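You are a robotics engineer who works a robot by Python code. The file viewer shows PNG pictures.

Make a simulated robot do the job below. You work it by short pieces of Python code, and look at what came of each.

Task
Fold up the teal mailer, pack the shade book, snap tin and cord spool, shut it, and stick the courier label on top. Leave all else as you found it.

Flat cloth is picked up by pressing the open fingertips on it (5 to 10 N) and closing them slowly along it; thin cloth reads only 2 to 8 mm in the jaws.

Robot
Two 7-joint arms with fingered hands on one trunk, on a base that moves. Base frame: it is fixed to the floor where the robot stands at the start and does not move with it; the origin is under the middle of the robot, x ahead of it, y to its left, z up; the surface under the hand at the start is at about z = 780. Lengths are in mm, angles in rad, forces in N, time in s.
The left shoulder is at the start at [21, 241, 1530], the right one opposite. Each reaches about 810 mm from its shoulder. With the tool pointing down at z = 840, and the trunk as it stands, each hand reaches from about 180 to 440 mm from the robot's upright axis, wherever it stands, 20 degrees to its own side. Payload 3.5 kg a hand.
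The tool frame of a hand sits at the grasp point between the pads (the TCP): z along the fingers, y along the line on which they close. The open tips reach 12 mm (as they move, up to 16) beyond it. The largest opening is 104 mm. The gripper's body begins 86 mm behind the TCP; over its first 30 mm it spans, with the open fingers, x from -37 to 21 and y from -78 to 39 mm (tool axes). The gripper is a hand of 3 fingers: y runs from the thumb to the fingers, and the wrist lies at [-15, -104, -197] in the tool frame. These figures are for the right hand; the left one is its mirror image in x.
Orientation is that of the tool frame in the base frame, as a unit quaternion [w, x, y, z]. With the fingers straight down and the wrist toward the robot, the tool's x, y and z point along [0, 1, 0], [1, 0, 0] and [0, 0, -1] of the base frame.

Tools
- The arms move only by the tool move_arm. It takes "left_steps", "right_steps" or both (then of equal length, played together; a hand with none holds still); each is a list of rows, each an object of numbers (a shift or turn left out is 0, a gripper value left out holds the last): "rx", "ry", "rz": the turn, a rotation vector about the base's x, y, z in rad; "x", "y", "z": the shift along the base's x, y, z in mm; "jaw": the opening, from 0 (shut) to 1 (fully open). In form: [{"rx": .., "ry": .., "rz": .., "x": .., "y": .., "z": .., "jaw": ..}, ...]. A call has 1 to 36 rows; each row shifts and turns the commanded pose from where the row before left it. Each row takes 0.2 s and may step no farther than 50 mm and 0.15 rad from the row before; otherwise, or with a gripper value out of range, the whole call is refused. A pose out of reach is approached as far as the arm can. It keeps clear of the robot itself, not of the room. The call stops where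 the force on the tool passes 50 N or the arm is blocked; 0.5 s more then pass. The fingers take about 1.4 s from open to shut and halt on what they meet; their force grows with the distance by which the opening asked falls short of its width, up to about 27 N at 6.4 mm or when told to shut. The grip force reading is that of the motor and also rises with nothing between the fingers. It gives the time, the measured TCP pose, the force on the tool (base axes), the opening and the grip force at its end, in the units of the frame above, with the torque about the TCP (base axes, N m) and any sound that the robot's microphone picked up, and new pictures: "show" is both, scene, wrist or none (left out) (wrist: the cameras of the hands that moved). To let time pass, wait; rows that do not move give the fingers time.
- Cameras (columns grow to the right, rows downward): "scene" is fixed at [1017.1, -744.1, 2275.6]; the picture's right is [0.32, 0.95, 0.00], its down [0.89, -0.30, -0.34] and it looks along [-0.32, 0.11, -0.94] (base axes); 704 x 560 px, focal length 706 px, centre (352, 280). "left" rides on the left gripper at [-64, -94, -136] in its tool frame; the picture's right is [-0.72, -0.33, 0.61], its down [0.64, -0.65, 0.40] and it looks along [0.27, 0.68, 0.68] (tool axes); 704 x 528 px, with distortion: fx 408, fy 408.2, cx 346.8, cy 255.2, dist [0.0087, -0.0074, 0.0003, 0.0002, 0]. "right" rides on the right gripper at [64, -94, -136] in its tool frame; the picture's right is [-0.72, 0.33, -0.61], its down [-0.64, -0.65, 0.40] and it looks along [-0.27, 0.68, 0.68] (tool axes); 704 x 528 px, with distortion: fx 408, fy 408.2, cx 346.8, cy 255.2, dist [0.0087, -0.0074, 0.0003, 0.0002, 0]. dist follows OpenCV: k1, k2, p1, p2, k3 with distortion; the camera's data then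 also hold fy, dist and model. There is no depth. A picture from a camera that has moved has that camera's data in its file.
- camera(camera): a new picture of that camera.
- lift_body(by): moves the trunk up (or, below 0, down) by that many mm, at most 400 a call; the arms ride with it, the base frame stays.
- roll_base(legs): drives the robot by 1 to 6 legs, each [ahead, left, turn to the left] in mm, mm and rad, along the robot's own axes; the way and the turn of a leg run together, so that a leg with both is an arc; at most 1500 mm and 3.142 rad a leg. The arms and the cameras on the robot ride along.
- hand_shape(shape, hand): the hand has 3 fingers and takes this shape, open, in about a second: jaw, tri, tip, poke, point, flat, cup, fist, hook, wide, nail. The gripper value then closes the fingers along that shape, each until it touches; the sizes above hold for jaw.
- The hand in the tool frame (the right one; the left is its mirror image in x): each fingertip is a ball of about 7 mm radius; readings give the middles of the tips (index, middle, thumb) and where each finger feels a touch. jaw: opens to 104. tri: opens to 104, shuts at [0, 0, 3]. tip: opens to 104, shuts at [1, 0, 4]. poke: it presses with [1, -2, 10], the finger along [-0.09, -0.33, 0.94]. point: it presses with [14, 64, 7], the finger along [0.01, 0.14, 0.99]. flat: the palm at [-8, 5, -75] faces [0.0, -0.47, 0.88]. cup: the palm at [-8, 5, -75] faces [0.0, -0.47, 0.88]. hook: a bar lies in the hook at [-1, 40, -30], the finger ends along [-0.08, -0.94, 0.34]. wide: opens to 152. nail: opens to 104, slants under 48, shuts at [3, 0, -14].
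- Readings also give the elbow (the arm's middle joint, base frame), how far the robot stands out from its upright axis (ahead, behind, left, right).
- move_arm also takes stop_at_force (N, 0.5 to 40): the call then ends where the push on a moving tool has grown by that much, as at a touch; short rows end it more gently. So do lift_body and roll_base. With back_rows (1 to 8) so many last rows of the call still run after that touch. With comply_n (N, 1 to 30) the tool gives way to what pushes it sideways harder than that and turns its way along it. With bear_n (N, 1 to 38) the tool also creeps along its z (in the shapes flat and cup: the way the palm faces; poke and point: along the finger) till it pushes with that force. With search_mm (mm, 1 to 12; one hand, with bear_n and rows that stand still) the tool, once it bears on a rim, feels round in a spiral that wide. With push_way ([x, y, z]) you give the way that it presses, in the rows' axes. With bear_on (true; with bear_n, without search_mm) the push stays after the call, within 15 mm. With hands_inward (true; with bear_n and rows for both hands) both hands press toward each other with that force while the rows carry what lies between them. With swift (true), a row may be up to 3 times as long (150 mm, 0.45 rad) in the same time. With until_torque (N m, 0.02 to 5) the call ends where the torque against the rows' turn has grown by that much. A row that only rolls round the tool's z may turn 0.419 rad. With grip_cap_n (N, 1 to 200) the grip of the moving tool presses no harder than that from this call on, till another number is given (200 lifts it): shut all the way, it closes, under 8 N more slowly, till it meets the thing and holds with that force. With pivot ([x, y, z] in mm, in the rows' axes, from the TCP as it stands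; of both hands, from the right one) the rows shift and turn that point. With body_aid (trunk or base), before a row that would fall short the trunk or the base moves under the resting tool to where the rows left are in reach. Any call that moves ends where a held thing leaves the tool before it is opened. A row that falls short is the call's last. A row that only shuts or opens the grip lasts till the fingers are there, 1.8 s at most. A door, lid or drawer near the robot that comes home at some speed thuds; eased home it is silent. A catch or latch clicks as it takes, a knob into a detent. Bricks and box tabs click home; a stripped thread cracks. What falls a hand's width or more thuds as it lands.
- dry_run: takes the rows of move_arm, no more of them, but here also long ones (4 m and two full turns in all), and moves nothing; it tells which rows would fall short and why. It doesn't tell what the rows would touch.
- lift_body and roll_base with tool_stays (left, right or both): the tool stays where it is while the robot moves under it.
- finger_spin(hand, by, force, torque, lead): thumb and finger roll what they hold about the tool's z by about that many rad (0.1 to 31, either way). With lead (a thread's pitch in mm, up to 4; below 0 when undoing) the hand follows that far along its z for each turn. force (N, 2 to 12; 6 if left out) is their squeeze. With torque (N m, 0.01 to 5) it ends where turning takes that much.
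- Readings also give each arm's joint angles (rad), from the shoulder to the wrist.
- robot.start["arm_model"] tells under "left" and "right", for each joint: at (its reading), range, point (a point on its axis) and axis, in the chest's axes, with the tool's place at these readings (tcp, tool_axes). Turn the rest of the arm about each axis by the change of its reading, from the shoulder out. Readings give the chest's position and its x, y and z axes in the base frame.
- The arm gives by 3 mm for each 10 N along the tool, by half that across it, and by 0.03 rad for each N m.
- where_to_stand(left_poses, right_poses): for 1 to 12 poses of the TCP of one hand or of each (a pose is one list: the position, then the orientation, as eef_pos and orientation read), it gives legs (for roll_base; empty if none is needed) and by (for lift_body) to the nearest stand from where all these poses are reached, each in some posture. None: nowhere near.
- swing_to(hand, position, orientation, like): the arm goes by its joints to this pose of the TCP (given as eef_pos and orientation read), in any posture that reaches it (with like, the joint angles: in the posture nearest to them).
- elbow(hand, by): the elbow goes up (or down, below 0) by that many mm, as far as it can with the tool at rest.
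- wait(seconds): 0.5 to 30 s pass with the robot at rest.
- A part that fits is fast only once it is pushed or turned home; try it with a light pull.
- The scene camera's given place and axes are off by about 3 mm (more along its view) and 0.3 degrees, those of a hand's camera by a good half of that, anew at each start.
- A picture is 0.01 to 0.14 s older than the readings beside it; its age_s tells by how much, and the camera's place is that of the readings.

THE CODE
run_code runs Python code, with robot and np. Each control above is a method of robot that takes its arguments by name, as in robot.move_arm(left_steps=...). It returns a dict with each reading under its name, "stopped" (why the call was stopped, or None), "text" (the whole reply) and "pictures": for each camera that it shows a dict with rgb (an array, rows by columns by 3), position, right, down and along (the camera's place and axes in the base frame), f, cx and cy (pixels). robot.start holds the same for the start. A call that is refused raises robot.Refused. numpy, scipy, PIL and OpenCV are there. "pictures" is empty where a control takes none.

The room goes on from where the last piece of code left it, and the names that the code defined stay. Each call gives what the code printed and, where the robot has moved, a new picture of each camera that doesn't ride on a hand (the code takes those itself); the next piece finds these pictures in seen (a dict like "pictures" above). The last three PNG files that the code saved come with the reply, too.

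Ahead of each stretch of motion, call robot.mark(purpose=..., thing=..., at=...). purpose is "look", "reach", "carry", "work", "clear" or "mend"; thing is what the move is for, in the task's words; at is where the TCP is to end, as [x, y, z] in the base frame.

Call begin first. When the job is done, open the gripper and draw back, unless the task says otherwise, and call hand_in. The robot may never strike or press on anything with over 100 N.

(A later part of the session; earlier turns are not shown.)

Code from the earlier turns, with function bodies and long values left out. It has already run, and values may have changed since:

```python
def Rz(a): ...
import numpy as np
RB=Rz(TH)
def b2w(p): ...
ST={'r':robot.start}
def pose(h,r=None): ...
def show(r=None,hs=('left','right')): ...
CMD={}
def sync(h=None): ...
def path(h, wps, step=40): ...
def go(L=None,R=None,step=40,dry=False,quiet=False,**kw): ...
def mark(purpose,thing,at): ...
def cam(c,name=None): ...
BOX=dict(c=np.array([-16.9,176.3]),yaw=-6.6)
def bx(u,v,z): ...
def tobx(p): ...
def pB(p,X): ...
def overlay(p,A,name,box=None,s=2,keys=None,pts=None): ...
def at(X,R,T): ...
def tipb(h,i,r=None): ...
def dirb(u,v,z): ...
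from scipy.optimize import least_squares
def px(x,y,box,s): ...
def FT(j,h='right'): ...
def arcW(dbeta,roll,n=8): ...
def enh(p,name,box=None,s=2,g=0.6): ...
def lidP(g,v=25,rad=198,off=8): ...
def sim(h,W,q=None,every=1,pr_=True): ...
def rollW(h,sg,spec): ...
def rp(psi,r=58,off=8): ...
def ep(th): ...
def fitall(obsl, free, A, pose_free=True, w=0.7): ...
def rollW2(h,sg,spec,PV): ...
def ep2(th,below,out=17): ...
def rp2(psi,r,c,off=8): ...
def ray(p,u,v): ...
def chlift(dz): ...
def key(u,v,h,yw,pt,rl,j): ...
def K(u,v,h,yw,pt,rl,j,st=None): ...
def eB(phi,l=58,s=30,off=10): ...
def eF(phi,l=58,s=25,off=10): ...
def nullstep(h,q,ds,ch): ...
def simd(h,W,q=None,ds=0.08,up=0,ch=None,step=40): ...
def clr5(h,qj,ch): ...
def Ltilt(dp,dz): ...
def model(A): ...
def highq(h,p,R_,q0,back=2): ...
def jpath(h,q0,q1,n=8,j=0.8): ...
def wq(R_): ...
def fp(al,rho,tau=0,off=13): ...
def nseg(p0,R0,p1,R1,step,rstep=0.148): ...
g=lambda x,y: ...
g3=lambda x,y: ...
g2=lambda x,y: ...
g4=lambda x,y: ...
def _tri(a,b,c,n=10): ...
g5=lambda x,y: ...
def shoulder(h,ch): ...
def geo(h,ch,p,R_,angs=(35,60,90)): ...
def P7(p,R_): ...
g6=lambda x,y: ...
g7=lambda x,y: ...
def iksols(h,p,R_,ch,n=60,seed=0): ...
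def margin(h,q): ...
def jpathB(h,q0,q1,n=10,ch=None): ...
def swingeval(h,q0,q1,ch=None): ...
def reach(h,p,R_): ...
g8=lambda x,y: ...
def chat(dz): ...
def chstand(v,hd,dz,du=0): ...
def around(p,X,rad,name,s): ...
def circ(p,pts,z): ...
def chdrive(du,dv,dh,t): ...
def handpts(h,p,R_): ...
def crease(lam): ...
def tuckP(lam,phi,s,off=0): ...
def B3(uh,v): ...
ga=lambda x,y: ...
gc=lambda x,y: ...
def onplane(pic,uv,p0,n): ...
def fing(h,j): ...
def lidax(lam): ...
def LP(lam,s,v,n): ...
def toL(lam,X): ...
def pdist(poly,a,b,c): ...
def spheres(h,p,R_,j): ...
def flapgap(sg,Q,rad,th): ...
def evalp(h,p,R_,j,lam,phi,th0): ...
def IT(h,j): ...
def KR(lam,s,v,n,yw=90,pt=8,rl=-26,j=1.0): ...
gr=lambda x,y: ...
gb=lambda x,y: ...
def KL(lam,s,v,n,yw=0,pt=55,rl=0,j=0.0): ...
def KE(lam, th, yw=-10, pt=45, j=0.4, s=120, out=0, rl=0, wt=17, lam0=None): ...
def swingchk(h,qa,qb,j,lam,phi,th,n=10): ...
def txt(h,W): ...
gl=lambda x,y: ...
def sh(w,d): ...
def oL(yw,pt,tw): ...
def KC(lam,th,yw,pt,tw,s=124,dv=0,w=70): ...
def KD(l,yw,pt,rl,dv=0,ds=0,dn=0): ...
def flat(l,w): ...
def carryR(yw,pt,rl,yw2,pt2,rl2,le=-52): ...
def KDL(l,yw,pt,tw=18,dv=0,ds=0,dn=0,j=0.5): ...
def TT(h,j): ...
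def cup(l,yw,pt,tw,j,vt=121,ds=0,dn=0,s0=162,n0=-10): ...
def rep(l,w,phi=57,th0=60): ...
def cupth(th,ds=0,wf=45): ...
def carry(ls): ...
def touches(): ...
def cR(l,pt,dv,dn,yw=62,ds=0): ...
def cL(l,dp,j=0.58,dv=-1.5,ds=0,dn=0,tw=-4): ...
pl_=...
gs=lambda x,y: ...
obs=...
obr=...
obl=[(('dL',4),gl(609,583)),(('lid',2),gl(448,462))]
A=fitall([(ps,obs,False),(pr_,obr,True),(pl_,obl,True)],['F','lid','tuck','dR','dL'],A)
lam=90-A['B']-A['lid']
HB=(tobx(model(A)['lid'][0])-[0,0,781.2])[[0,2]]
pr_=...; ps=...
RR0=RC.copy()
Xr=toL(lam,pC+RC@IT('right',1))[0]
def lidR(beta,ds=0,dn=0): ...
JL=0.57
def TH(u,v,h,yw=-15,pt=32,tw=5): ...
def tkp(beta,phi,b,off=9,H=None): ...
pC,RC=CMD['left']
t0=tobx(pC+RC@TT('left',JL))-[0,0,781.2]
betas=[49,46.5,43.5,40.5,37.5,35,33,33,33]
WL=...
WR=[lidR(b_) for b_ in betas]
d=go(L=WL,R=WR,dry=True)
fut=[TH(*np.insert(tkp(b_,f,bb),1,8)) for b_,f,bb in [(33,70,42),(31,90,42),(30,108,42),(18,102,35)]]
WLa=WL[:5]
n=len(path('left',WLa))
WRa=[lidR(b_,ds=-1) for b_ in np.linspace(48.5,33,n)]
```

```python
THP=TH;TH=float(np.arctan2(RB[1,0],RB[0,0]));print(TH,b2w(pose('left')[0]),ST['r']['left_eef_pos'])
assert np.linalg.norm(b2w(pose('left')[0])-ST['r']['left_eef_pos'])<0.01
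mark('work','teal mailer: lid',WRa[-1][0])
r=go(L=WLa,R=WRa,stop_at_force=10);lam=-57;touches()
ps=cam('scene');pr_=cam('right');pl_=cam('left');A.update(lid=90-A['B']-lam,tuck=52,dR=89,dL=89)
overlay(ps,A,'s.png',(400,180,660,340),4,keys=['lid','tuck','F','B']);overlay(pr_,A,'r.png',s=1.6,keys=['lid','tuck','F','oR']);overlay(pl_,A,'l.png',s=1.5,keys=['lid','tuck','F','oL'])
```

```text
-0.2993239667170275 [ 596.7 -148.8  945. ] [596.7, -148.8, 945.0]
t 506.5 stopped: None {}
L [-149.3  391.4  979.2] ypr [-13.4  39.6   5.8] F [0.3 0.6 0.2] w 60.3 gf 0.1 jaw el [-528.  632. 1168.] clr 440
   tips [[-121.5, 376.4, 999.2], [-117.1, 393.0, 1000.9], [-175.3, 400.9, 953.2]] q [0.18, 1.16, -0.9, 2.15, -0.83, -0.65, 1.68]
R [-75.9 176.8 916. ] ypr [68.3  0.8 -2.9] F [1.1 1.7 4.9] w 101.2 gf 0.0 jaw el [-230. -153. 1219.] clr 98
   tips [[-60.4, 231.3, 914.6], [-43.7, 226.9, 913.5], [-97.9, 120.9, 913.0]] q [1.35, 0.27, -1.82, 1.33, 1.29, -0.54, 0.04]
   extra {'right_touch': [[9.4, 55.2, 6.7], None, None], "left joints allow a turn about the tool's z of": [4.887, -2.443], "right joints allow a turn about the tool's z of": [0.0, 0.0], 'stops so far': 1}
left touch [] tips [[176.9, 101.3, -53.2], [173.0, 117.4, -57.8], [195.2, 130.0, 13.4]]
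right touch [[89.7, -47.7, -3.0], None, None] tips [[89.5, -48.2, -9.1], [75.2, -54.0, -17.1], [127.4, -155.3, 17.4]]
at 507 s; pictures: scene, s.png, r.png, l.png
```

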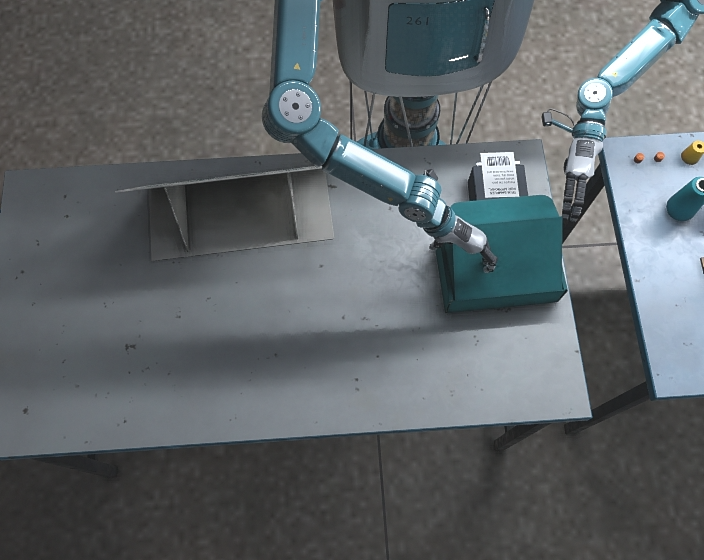

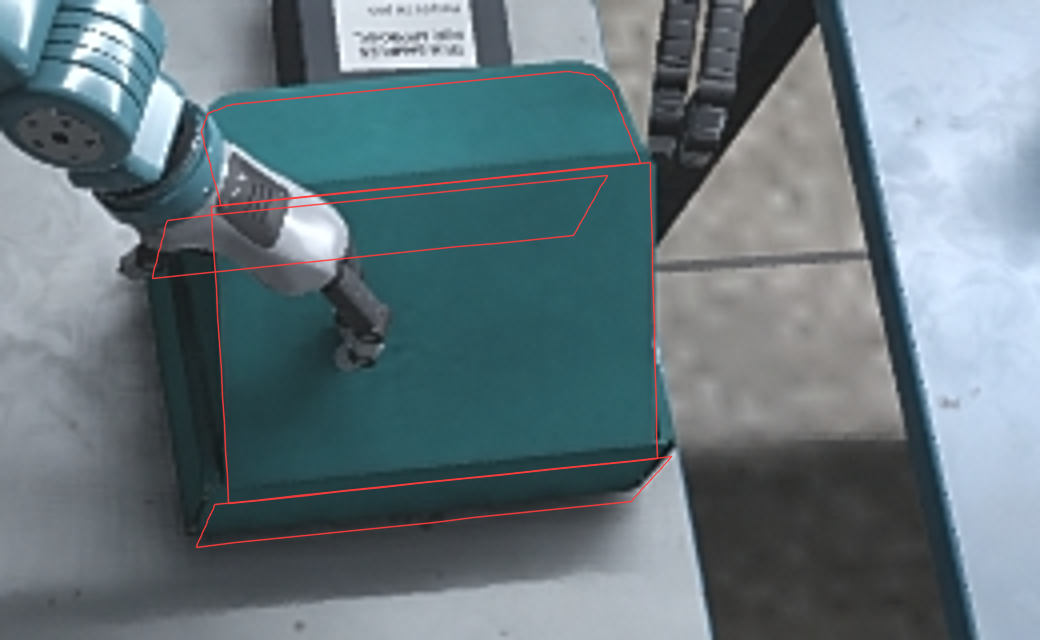

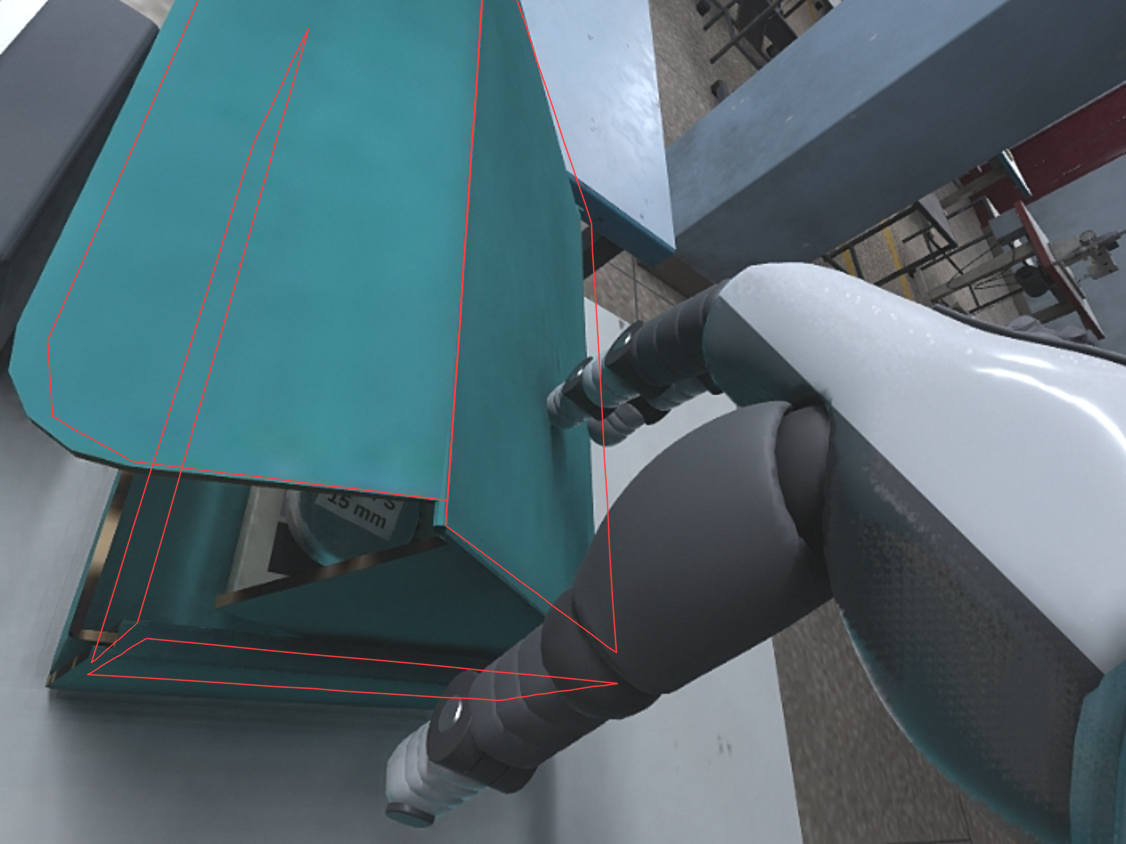

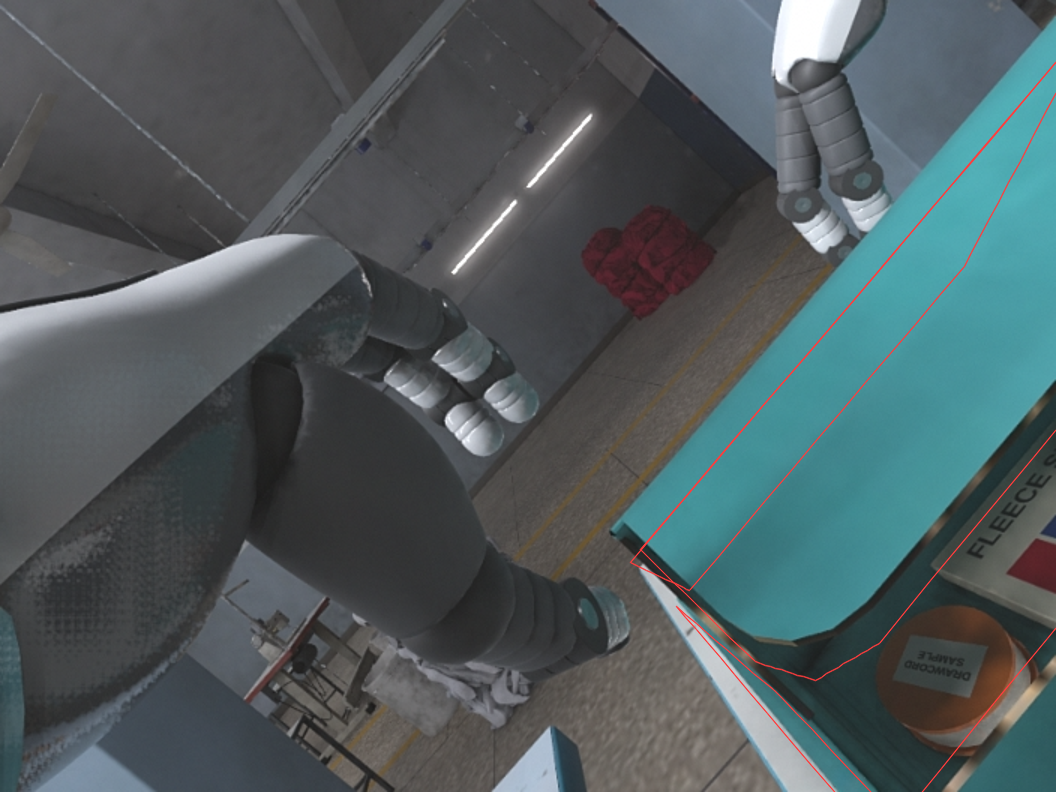

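```python
enh(pr_,'r.png',box=(0,180,330,450),s=3.5,g=0.6);enh(pl_,'l.png',box=(390,320,704,528),s=3.5,g=0.6);enh(ps,'s.png',box=(425,185,585,320),s=7,g=0.6)
```

```text
at 507 s; pictures: r.png, l.png, s.png
```

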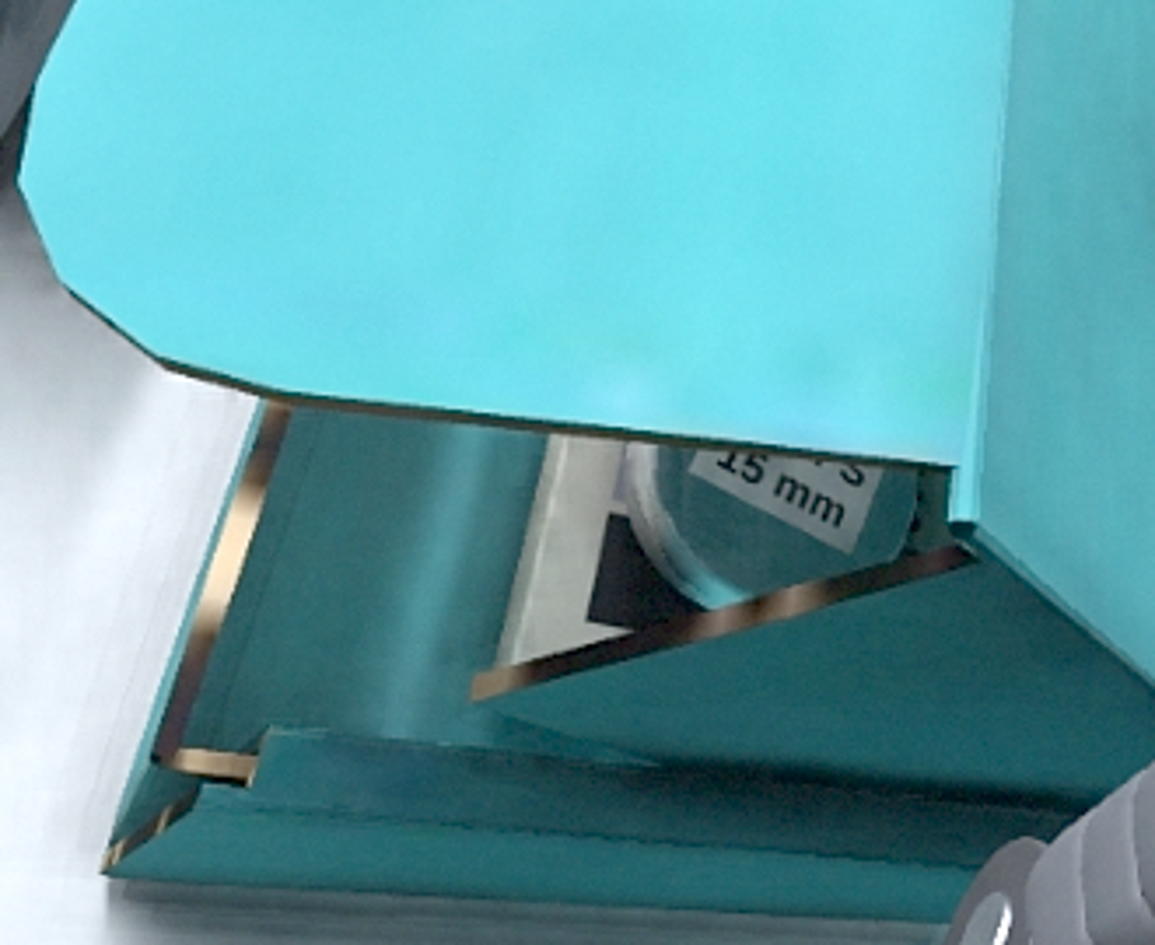

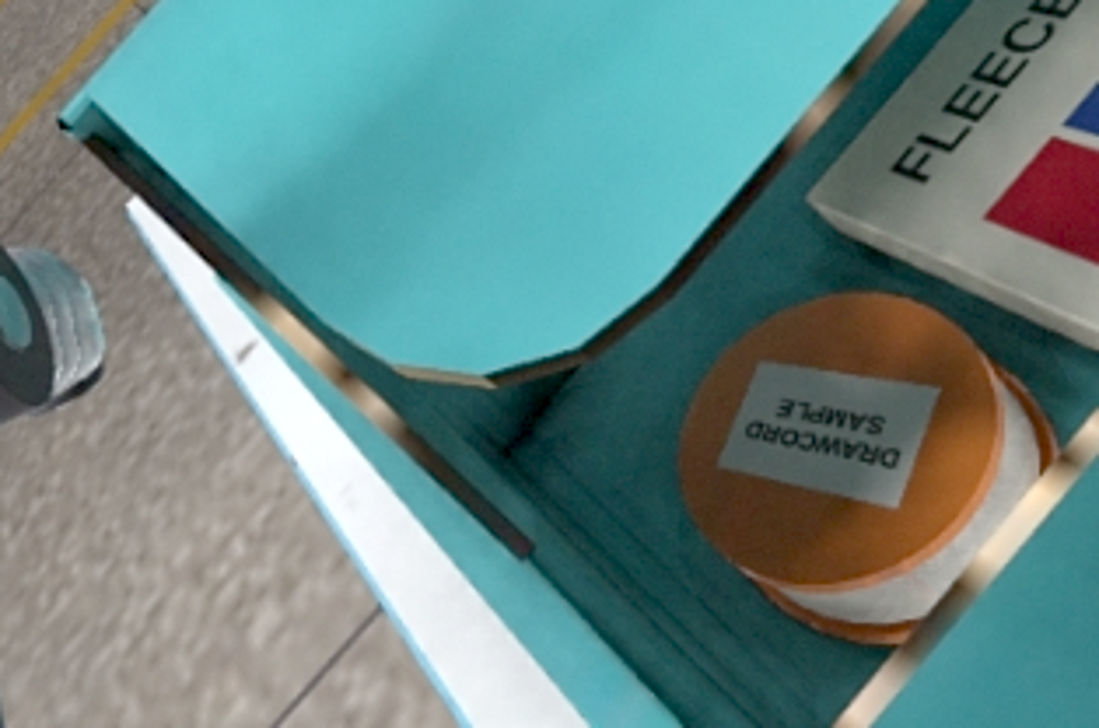

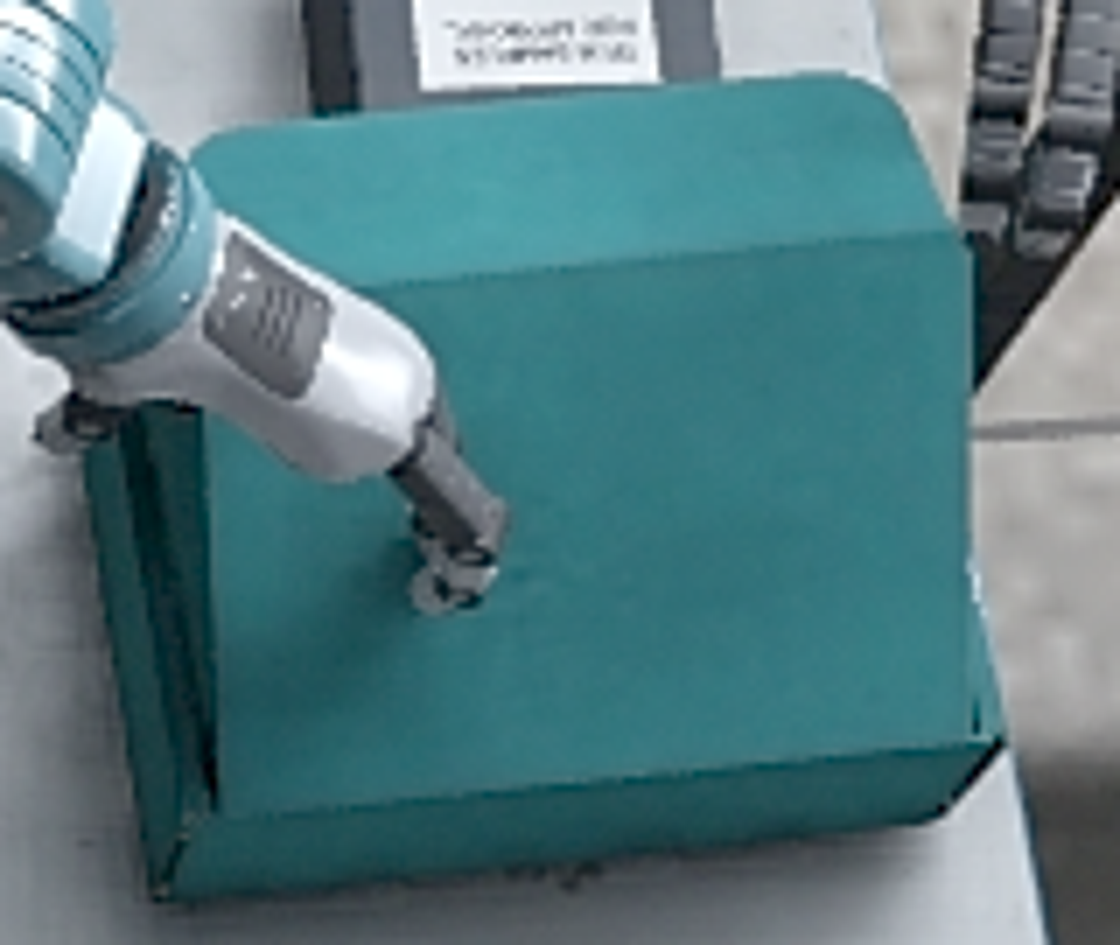

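```python
gR=lambda x,y:px(x,y,(0,180),3.5);gL=lambda x,y:px(x,y,(390,320),3.5);gS=lambda x,y:px(x,y,(425,185),7)
G=dict(cu=-83.,cv=278.,yaw=5.,B=89.,F=87.,beta=37.,phi=50.,Ll=160.,Lt=73.,r=21.,Wt=111.)
def gpt(G,kind,*a):
    Rm=Rz(np.radians(G['yaw']));Bq=np.radians(G['B']);Fq=np.radians(G['F']);be=np.radians(G['beta']);t=np.radians(G['beta']-G['phi'])
    H=np.array([81+77*np.cos(Bq),77*np.sin(Bq)]);el=np.array([-np.cos(be),np.sin(be)]);nl=np.array([np.sin(be),np.cos(be)]);Cc=H+G['Ll']*el
    et=np.array([-np.cos(t),np.sin(t)]);nt=np.array([np.sin(t),np.cos(t)])
    if kind=='tuck': uh=Cc+a[0]*et+1.5*nt;v=a[1]
    if kind=='arc': an=np.radians(22.5*a[0]);uh=Cc+(G['Lt']-G['r']+G['r']*np.sin(an))*et+1.5*nt;v=a[1]*(G['Wt']-G['r']+G['r']*np.cos(an))
    if kind=='t0': uh=Cc+1*et+1.5*nt;v=a[0]*G['Wt']
    if kind=='lid': uh=H+(G['Ll'] if a[0] is None else a[0])*el+1.5*nl;v=a[1]
    if kind=='ftop': uh=np.array([-81-76.5*np.cos(Fq)+a[1],76.5*np.sin(Fq)]);v=a[0]
    if kind=='box': uh=np.array([a[0],a[2]]);v=a[1]
    return np.array([G['cu'],G['cv'],781.2])+Rm@np.array([uh[0],v,uh[1]])
def gfit(G,free,views,w=0.6):
    def un(x): return dict(G,**dict(zip(free,x))),x[len(free):]
    def res(x):
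        G2,o=un(x);out=[];k=0
        for p,pts,lines,off in views:
            d=np.zeros(3)
            if off: d=o[k:k+3];k+=3;out+=list(w*d)
            sc=0.5 if off else 1
            for key,uv in pts: out+=list((pB(p,gpt(G2,*key)+d)[0]-uv)*sc)
            for k1,k2,uv in lines:
                Sx=pB(p,np.linspace(gpt(G2,*k1),gpt(G2,*k2),2)+d);e=Sx[1]-Sx[0];e/=np.linalg.norm(e);q=uv-Sx[0];out.append((e[0]*q[1]-e[1]*q[0])*sc)
        return np.array(out)
    s=least_squares(res,[G[f] for f in free]+[0.]*3*sum(v[3] for v in views),loss='soft_l1');G2,o=un(s.x)
    print({f:round(float(G2[f]),1) for f in free},'off',o.round(1),'\nres',s.fun.round(1));return G2
VR=(pr_,[(('t0',-1),gR(952,466)),(('lid',None,-115.5),gR(972,522)),(('arc',0,-1),gR(265,393)),(('arc',1,-1),gR(160,357)),(('arc',2,-1),gR(60,277)),(('arc',3,-1),gR(18,180)),(('arc',4,-1),gR(35,88)),(('ftop',-122.5,-1.5),gR(155,762)),(('box',-81,-127,0),gR(103,875))],[],True)
VL=(pl_,[(('t0',1),gL(93,101)),(('lid',None,115.5),gL(62,118)),(('arc',0,1),gL(330,328)),(('arc',1,1),gL(398,365)),(('arc',2,1),gL(490,375)),(('arc',3,1),gL(582,347)),(('arc',4,1),gL(662,283))],[(('ftop',20,0),('ftop',100,0),gL(1099,420)),(('ftop',20,0),('ftop',100,0),gL(845,720))],True)
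VS=(ps,[(('box',82,-126,0),gS(152,903)),(('box',82,126,0),gS(942,818)),(('t0',1),gS(962,230)),(('arc',4,1),gS(835,73))],[(('lid',0,-115),('lid',0,115),gS(250,818)),(('lid',0,-115),('lid',0,115),gS(950,743)),(('arc',4,-1),('arc',4,1),gS(260,128))],False)
G=gfit(G,list(G),[VR,VL,VS])
def setG(G):
    global HB,lam
    BOX['c']=np.array([G['cu'],G['cv']]);BOX['yaw']=G['yaw'];Bq=np.radians(G['B']);HB=np.array([81+77*np.cos(Bq),77*np.sin(Bq)]);lam=G['beta']-90
    A.update(B=G['B'],F=G['F'],lid=90-G['B']-lam,tuck=G['phi'])
setG(G);print(HB);touches()
```

```text
{'cu': -82.6, 'cv': 277.9, 'yaw': 4.3, 'B': 90.8, 'F': 87.1, 'beta': 36.3, 'phi': 58.2, 'Ll': 159.2, 'Lt': 70.2, 'r': 21.7, 'Wt': 110.8} off [-1.3 -3.8 -0.8  1.4 -4.2  1.7] 
res [-0.8 -2.3 -0.5 -0.  -0.3  0.3  0.6  2.  -0.2 -1.4 -0.3 -0.4  0.6 -0.1
  0.6  0.1 -0.3  0.6 -1.7 -0.2 -0.3  0.8 -2.5  1.  -0.  -0.3  0.3  0.5
  0.  -0.5  0.2  0.1 -0.3  0.  -0.1  0.1 -0.3  0.3 -0.1  0.8 -0.  -0.1
 -0.9  0.9 -1.1 -0.9 -2.6  0.4  0.4 -0.4 -0. ]
[79.96793863 76.99308313]
left touch [] tips [[173.3, 101.1, -47.7], [169.7, 117.3, -52.5], [187.8, 129.5, 20.0]]
right touch [[82.6, -47.7, -3.1], None, None] tips [[82.8, -48.1, -9.2], [68.9, -53.8, -18.0], [118.6, -155.4, 19.1]]
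at 507 s; pictures: none, as the robot has not moved
```

```python
be=G['beta'];JL=0.58
def TK(beta,phi,b,off=9,v=8,**k): uh=tkp(beta,phi,b,off);return THP(uh[0],v,uh[1],**k)
WA=[TK(be,58,47,29,v=95,yw=-13,pt=36,tw=7),TK(be,58,47,26,v=55,yw=-15,pt=33),TK(be,58,48,19,v=20),TK(be,58,48,13)]
WP=[TK(be,f,b_) for f,b_ in [(60,48),(71,46.5),(83,45),(95,43.5),(107,42)]]
for w in WA: print(rep(lam,(w[0],w[1],JL),58,88))
print(rep(lam,(WP[-1][0],WP[-1][1],JL),107,88))
d=go(L=WA+WP,dry=True)
if 'every row is in reach' in d['text']:
    mark('reach','teal mailer: tuck flap',WA[-1][0]);r=go(L=WA,quiet=True)
    mark('work','teal mailer: tuck flap',WP[-1][0]);r=go(L=WP,stop_at_force=12);show(r,('right',));touches()
    ps=cam('scene');pr_=cam('right');pl_=cam('left');A.update(tuck=105)
    overlay(ps,A,'s.png',(400,180,660,340),4,keys=['lid','tuck','F','B']);overlay(pr_,A,'r.png',s=1.6,keys=['lid','tuck','F','oR']);overlay(pl_,A,'l.png',s=1.5,keys=['lid','tuck','F','oL'])
```

```text
idx [188.  68. -43.] mid [185.  83. -47.] th [208.  95.  24.] | tuckgap tip 43.4 shank 58.3 mid 44.9 thumb 20 palm 119 | th 88 gap 56.3 by t36 s 208 w 24 | tuck 20.0 t36 lid 43.4 i36 box 97 t36
idx [182.  27. -40.] mid [178.  43. -44.] th [206.  55.  26.] | tuckgap tip 37.8 shank 52.6 mid 39.3 thumb 17 palm 113 | th 88 gap 76.1 by t36 s 206 w 24 | tuck 17.0 t36 lid 37.8 i36 box 94 t36
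idx [175.  -8. -35.] mid [172.   8. -39.] th [201.  20.  31.] | tuckgap tip 30.3 shank 44.7 mid 32.2 thumb 10 palm 106 | th 88 gap 101.8 by t36 s 201 w 27 | tuck 10.0 t36 lid 30.3 i36 box 87 t36
idx [170. -20. -32.] mid [167.  -4. -36.] th [195.   8.  34.] | tuckgap tip 25.4 shank 39.2 mid 27.8 thumb 4 palm 100 | th 88 gap 110.6 by t36 s 195 w 30 | tuck 4.0 t36 lid 25.4 i36 box 81 t36
idx [130. -20. -23.] mid [126.  -4. -27.] th [155.   8.  43.] | tuckgap tip 24.0 shank 24.0 mid 33.2 thumb 0 palm 62 | th 88 gap 99.6 by t26 s 172 w 31 | tuck 0.0 t36 lid 14.5 i36 box 50 t36
left pred clr [411, 392, 372, 337, 324, 323, 322, 321, 321, 320] maxerr 0 elbow [-466.  558. 1093.] q [ 0.41  0.76 -1.09  2.03 -0.48 -0.81  1.26] sh-wr 355
10 rows; every row is in reach
left fingertips at the last pose, as now bent (base frame): [[577.0, -271.0, 948.0], [586.0, -257.0, 949.0], [526.0, -230.0, 911.0]]
t 511.3 stopped: None {}
L [-123.   274.7  932.9] ypr [-15.4  30.7   2.5] F [-2.4  0.1  2. ] w 59.5 gf 0.1 jaw el [-468.  561. 1092.] clr 325
   tips [[-92.6, 259.3, 948.4], [-87.6, 275.8, 949.1], [-153.7, 284.4, 910.8]] q [0.41, 0.77, -1.08, 2.03, -0.43, -0.8, 1.23]
   extra {'left_touch': [None, None, [2.9, -39.2, 9.1]], 'right_touch': [[9.3, 53.4, 9.7], None, None], "left joints allow a turn about the tool's z of": [5.411, -1.745], 'stops so far': 1}
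t 511.3 stopped: None {}
R [-76.  175.2 914. ] ypr [68.5  0.2 -2.9] F [ 0.9 -0.1  1. ] w 100.1 gf 0.0 jaw el [-230. -153. 1219.] clr 97
   tips [[-62.2, 224.0, 910.2], [-43.9, 225.3, 910.8], [-98.0, 119.2, 911.6]] q [1.35, 0.27, -1.83, 1.33, 1.29, -0.55, 0.04]
   extra {'left_touch': [None, None, [2.9, -39.2, 9.1]], 'right_touch': [[9.3, 53.4, 9.7], None, None], "left joints allow a turn about the tool's z of": [5.411, -1.745], 'stops so far': 1}
left touch [None, None, [145.8, 13.4, 48.7]] tips [[127.0, -17.8, -18.7], [122.3, -1.8, -22.9], [152.3, 11.8, 46.6]]
right touch [[80.1, -51.0, 2.0], None, None] tips [[82.0, -55.3, -4.3], [67.7, -55.4, -15.6], [118.0, -157.1, 20.3]]
at 511 s; pictures: scene, s.png, r.png, l.png
```

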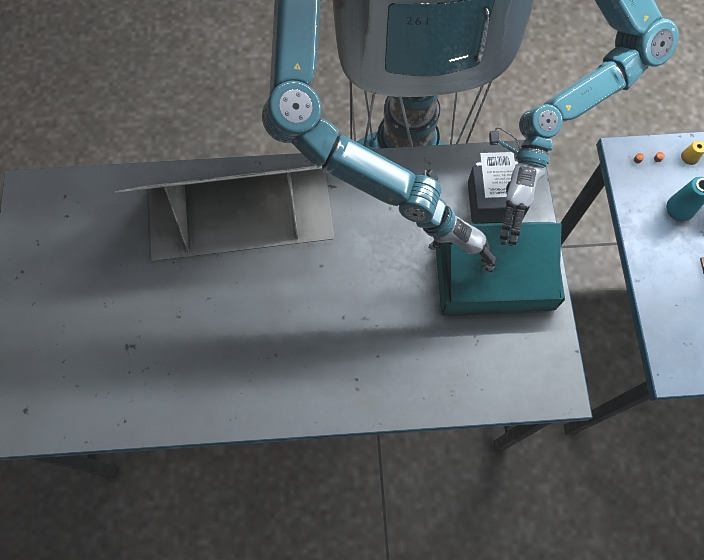

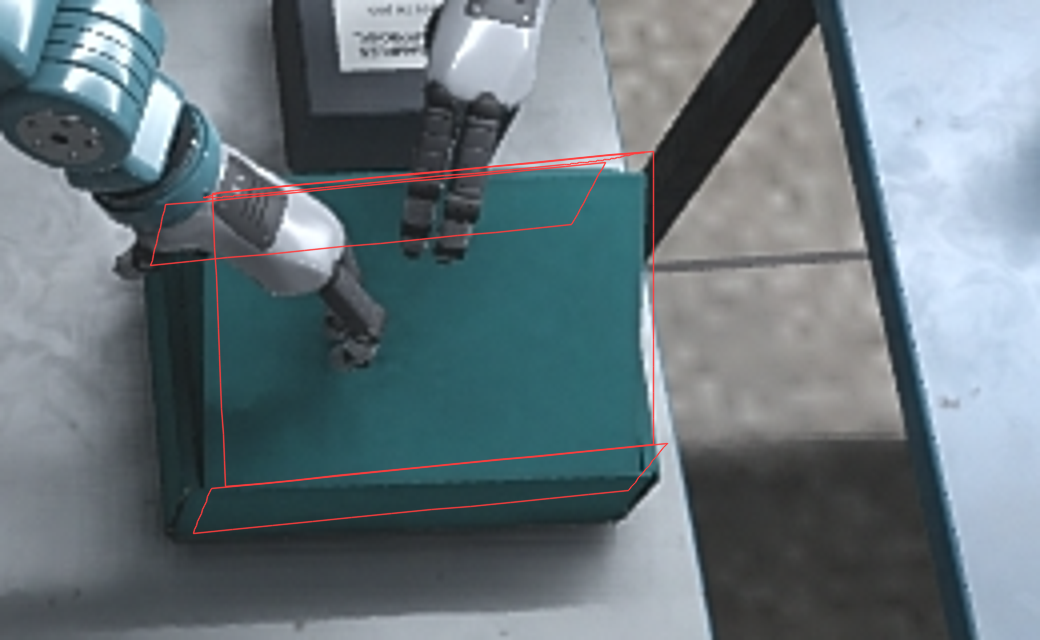

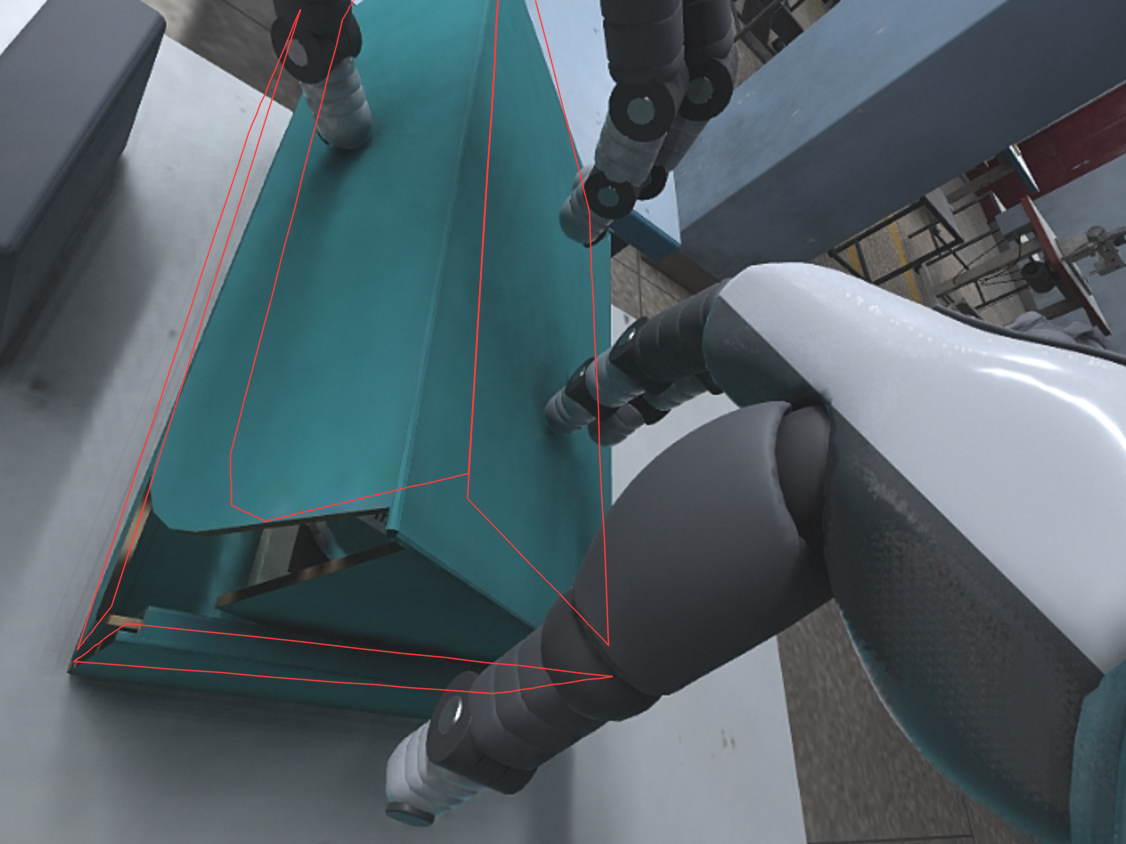

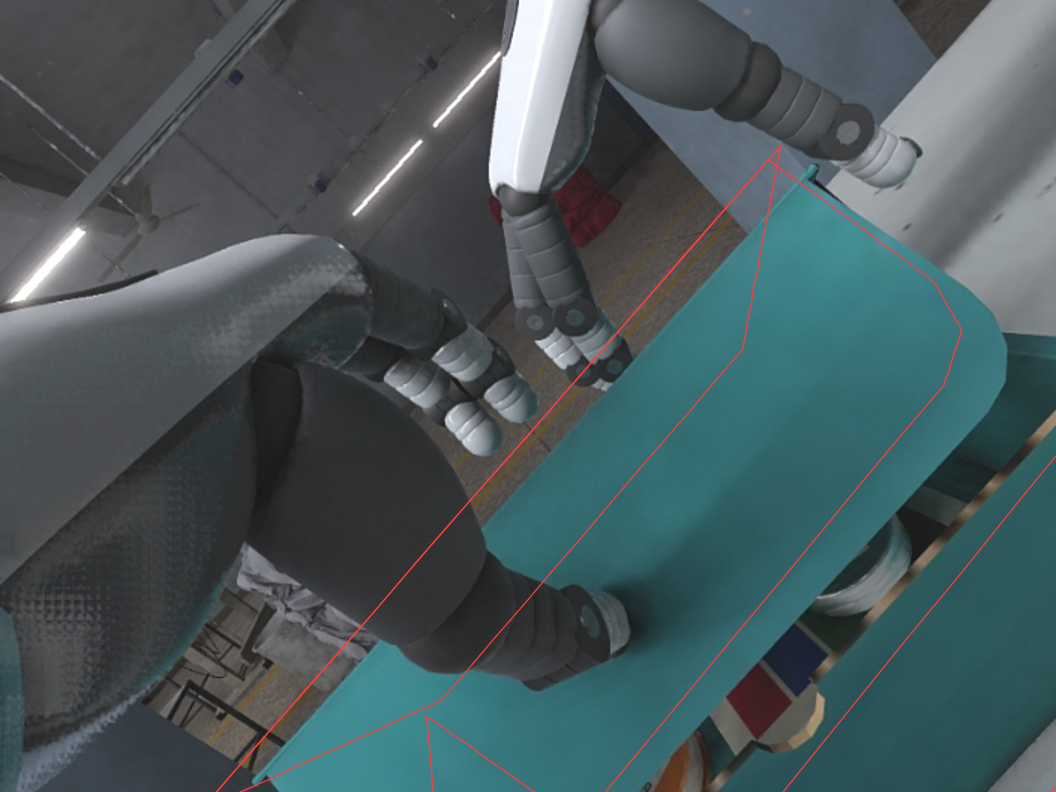

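```python
enh(pr_,'r.png',box=(20,220,330,450),s=3.5,g=0.6);enh(pl_,'l.png',box=(440,80,704,528),s=2.2,g=0.6);enh(ps,'s.png',box=(425,200,585,325),s=7,g=0.6)
```

```text
at 511 s; pictures: r.png, l.png, s.png
```

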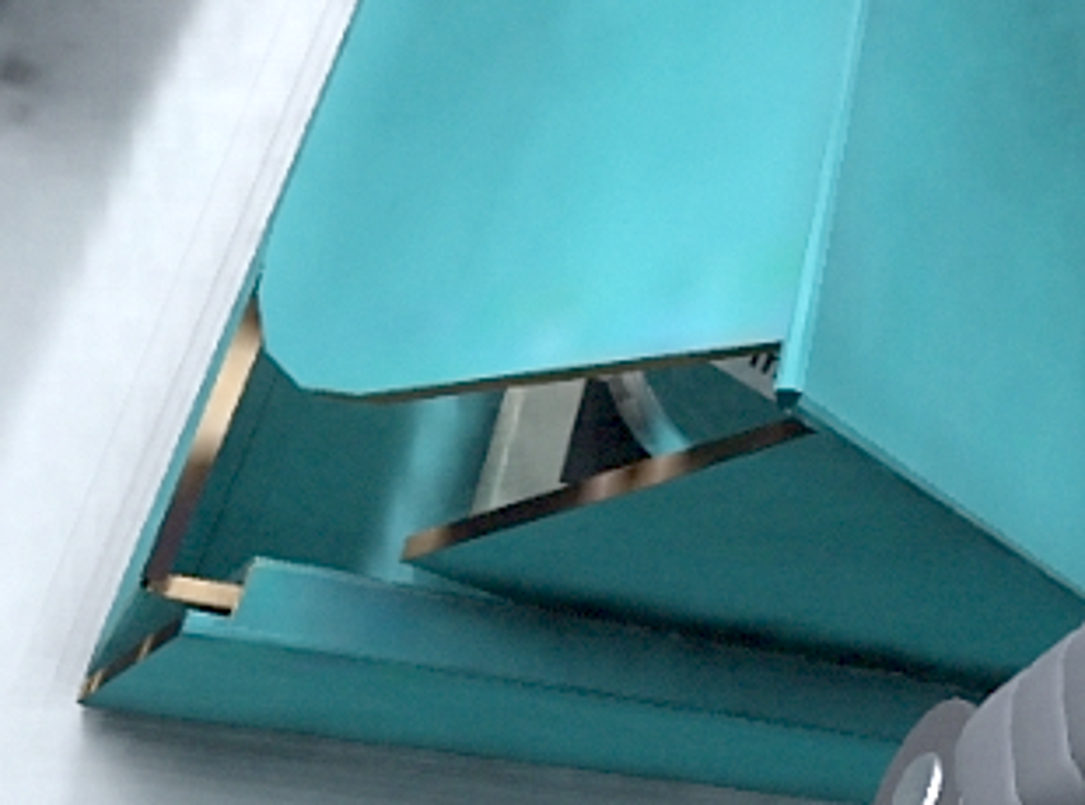

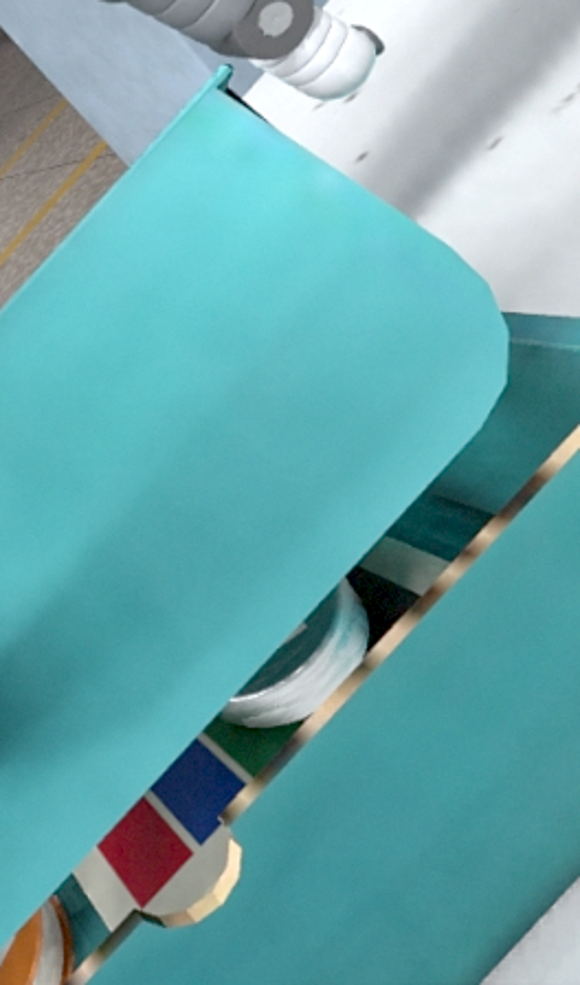

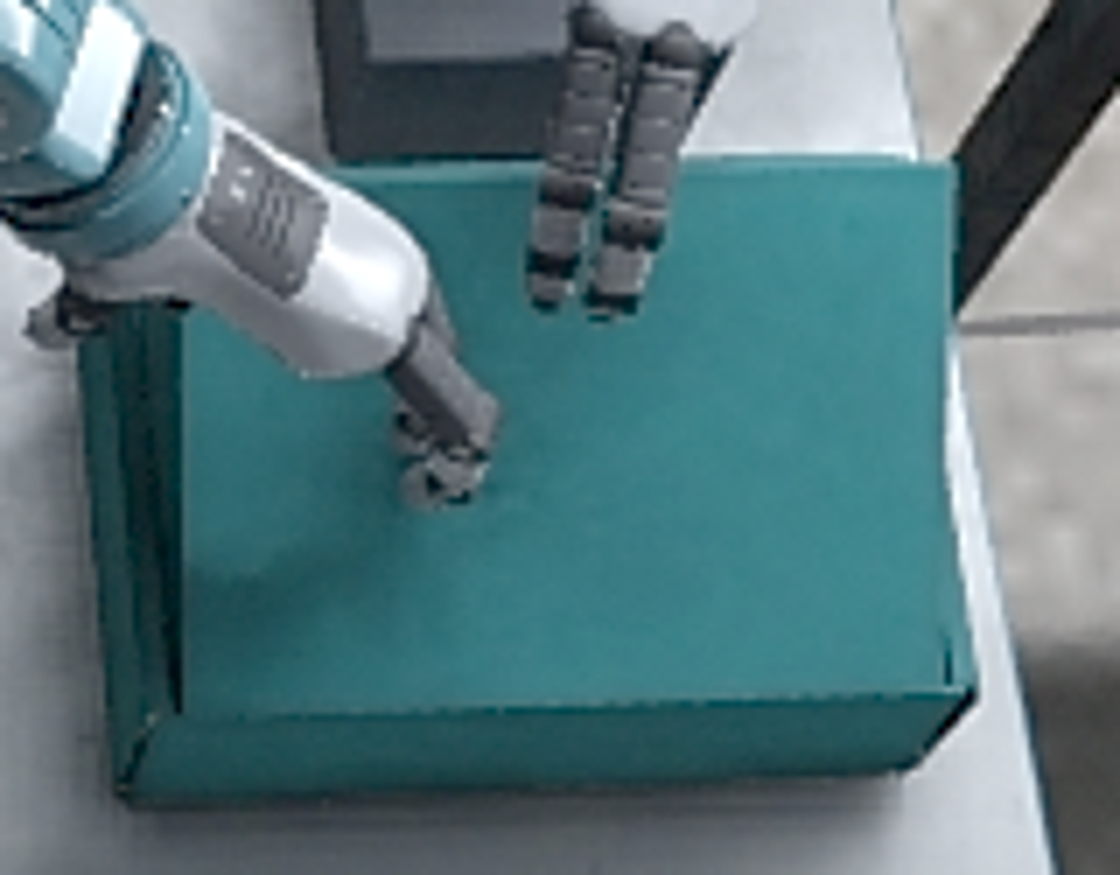

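```python
gR=lambda x,y:px(x,y,(20,220),3.5);gL=lambda x,y:px(x,y,(440,80),2.2);gS=lambda x,y:px(x,y,(425,200),7)
VR=(pr_,[(('t0',-1),gR(781,342)),(('lid',None,-115.5),gR(797,391)),(('arc',0,-1),gR(358,395)),(('arc',1,-1),gR(300,388)),(('arc',2,-1),gR(265,349)),(('ftop',-122.5,-1.5),gR(143,581)),(('box',-81,-127,0),gR(79,701))],[(('arc',4,-1),('arc',4,0.2),gR(352,10))],True)
VL=(pl_,[(('t0',-1),gL(222,88)),(('arc',0,-1),gL(448,245)),(('arc',1,-1),gL(488,281)),(('arc',2,-1),gL(509,327)),(('arc',3,-1),gL(506,379)),(('arc',4,-1),gL(480,430)),(('lid',None,115.5),gl(256,780))],[(('ftop',-100,0),('ftop',-20,0),gL(575,440)),(('ftop',-100,0),('ftop',-20,0),gL(235,808))],True)
VS=(ps,[(('box',82,-126,0),gS(125,806)),(('box',82,126,0),gS(910,770)),(('lid',None,115.5),gS(952,168))],[(('lid',0,-115),('lid',0,115),gS(220,716)),(('lid',0,-115),('lid',0,115),gS(930,692))],False)
G.update(beta=31,phi=90,yaw=2)
G=gfit(G,['cu','cv','yaw','B','F','beta','phi'],[VR,VL,VS]);setG(G);print(HB);touches()
def gb_(k): return (tobx(gpt(G,*k))-[0,0,781.2]).round(1)
tip=gb_(('arc',4,1));ft=gb_(('ftop',0,1.5));print('tip',tip,'wall inner top',ft,'r tip',np.hypot(*(tip[[0,2]]-HB)),'r wall',np.hypot(*(ft[[0,2]]-HB)))
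print(tipb('left',2)-[0,0,781.2],tipb('left',0)-[0,0,781.2],tipb('right',0)-[0,0,781.2],ST['r']['right_fingertips'])
```

```text
{'cu': -73.4, 'cv': 272.0, 'yaw': 0.7, 'B': 90.6, 'F': 86.6, 'beta': 31.0, 'phi': 93.4} off [-1.2 -1.4 -0.6  5.3  0.4 -0.1] 
res [-0.7 -0.8 -0.4 -0.6 -0.5  0.9  0.6 -0.2 -0.1 -0.1 -0.2 -0.1  0.1  0.
 -0.7  0.   0.5 -0.9  3.2  0.2 -0.1 -0.3  0.3  0.8 -0.   0.2  0.2 -0.2
  0.4 -0.1 -0.2  0.2 -1.9 -0.2  0.5 -0.3  0.2 -1.2 -0.4 -0.2  0.3  0.4
 -0.1 -0.7 -0.1]
[80.26004908 76.99644455]
left touch [None, None, [158.4, 15.4, 40.4]] tips [[131.9, -12.4, -25.9], [127.7, 4.0, -29.2], [164.5, 13.5, 37.6]]
right touch [[85.3, -44.0, -2.1], None, None] tips [[86.5, -48.1, -8.6], [71.2, -47.0, -18.6], [119.0, -152.4, 9.2]]
tip [-90.1  89.   97.6] wall inner top [-84.   -0.   76.4] r tip 171.6014359511632 r wall 164.26113195284668
[-80.1  13.5 129.6] [-19.4 -12.4 167.2] [ 10.6 -48.1 129. ] [[5.2, 50.5, 3.7], [-11.3, 58.4, 3.9], [0.0, -60.1, 2.2]]
at 511 s; pictures: none, as the robot has not moved
```

```python
pR0,RR0=CMD['right'];pL0,RL0=CMD['left'];b0=G['beta'];f0=G['phi']
Xr=toL(lam,pR0+RR0@IT('right',1))[0];print(Xr)
def relL(beta,phi,b,ex=(0,0)):
    d=tkp(beta,phi,b)-tkp(b0,f0,37.2)+ex;return (pL0+dirb(d[0],0,d[1]),RL0,None)
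WL=[relL(31,94,37.2),relL(30.5,100,36.5,(0.5,0)),relL(30,108,35.5,(1.5,0))]
WR=[lidR(31,dn=3,ds=1),lidR(30.5,dn=4,ds=1.5),lidR(30,dn=4,ds=2)]
print([(w[0]-pL0).round(1) for w in WL],[(w[0]-pR0).round(1) for w in WR])
r=go(L=WL,R=WR,stop_at_force=12);touches()
ps=cam('scene');pr_=cam('right');pl_=cam('left')
enh(pr_,'r.png',box=(20,220,330,450),s=3.5,g=0.6);enh(pl_,'l.png',box=(440,80,704,528),s=2.2,g=0.6);enh(ps,'s.png',box=(425,200,585,325),s=7,g=0.6)
```

```text
[ 84.04041388 -40.25992683  -9.8339871 ]
[array([ 0.3,  0. , -0.4]), array([ 3.8,  0. , -3.5]), array([ 9.1,  0.1, -6.5])] [array([-2.4, -0. , -2.1]), array([-3.8, -0. , -3.3]), array([-4.7, -0.1, -3.7])]
t 512.4 stopped: None {}
L [-115.2  274.3  924.3] ypr [-15.6  30.5   2.6] F [-3.5  1.4 -1.1] w 60.6 gf 0.1 jaw el [-459.  555. 1091.] clr 323
   tips [[-84.8, 258.9, 939.6], [-79.7, 275.3, 940.3], [-147.2, 283.9, 901.2]] q [0.42, 0.75, -1.08, 1.98, -0.44, -0.77, 1.24]
R [-79.2 175.7 911. ] ypr [68.3  0.4 -3.1] F [ 3.8 -1.   3.3] w 101.0 gf 0.1 jaw el [-231. -152. 1217.] clr 94
   tips [[-65.2, 223.5, 906.0], [-47.0, 225.7, 908.1], [-101.3, 119.8, 908.4]] q [1.34, 0.27, -1.83, 1.34, 1.26, -0.54, 0.07]
   extra {'left_touch': [None, None, [2.2, -35.6, 7.2]], 'right_touch': [[7.8, 53.6, 9.9], None, None], "left joints allow a turn about the tool's z of": [5.411, -1.745], "right joints allow a turn about the tool's z of": [0.0, 0.0], 'stops so far': 1}
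left touch [None, None, [147.7, 13.6, 39.9]] tips [[120.7, -12.9, -22.4], [116.5, 3.5, -25.7], [154.1, 12.9, 42.5]]
right touch [[85.2, -43.8, 1.2], None, None] tips [[86.9, -48.6, -3.5], [72.4, -46.6, -14.7], [120.2, -151.8, 13.7]]
at 512 s; pictures: scene, r.png, l.png, s.png
```

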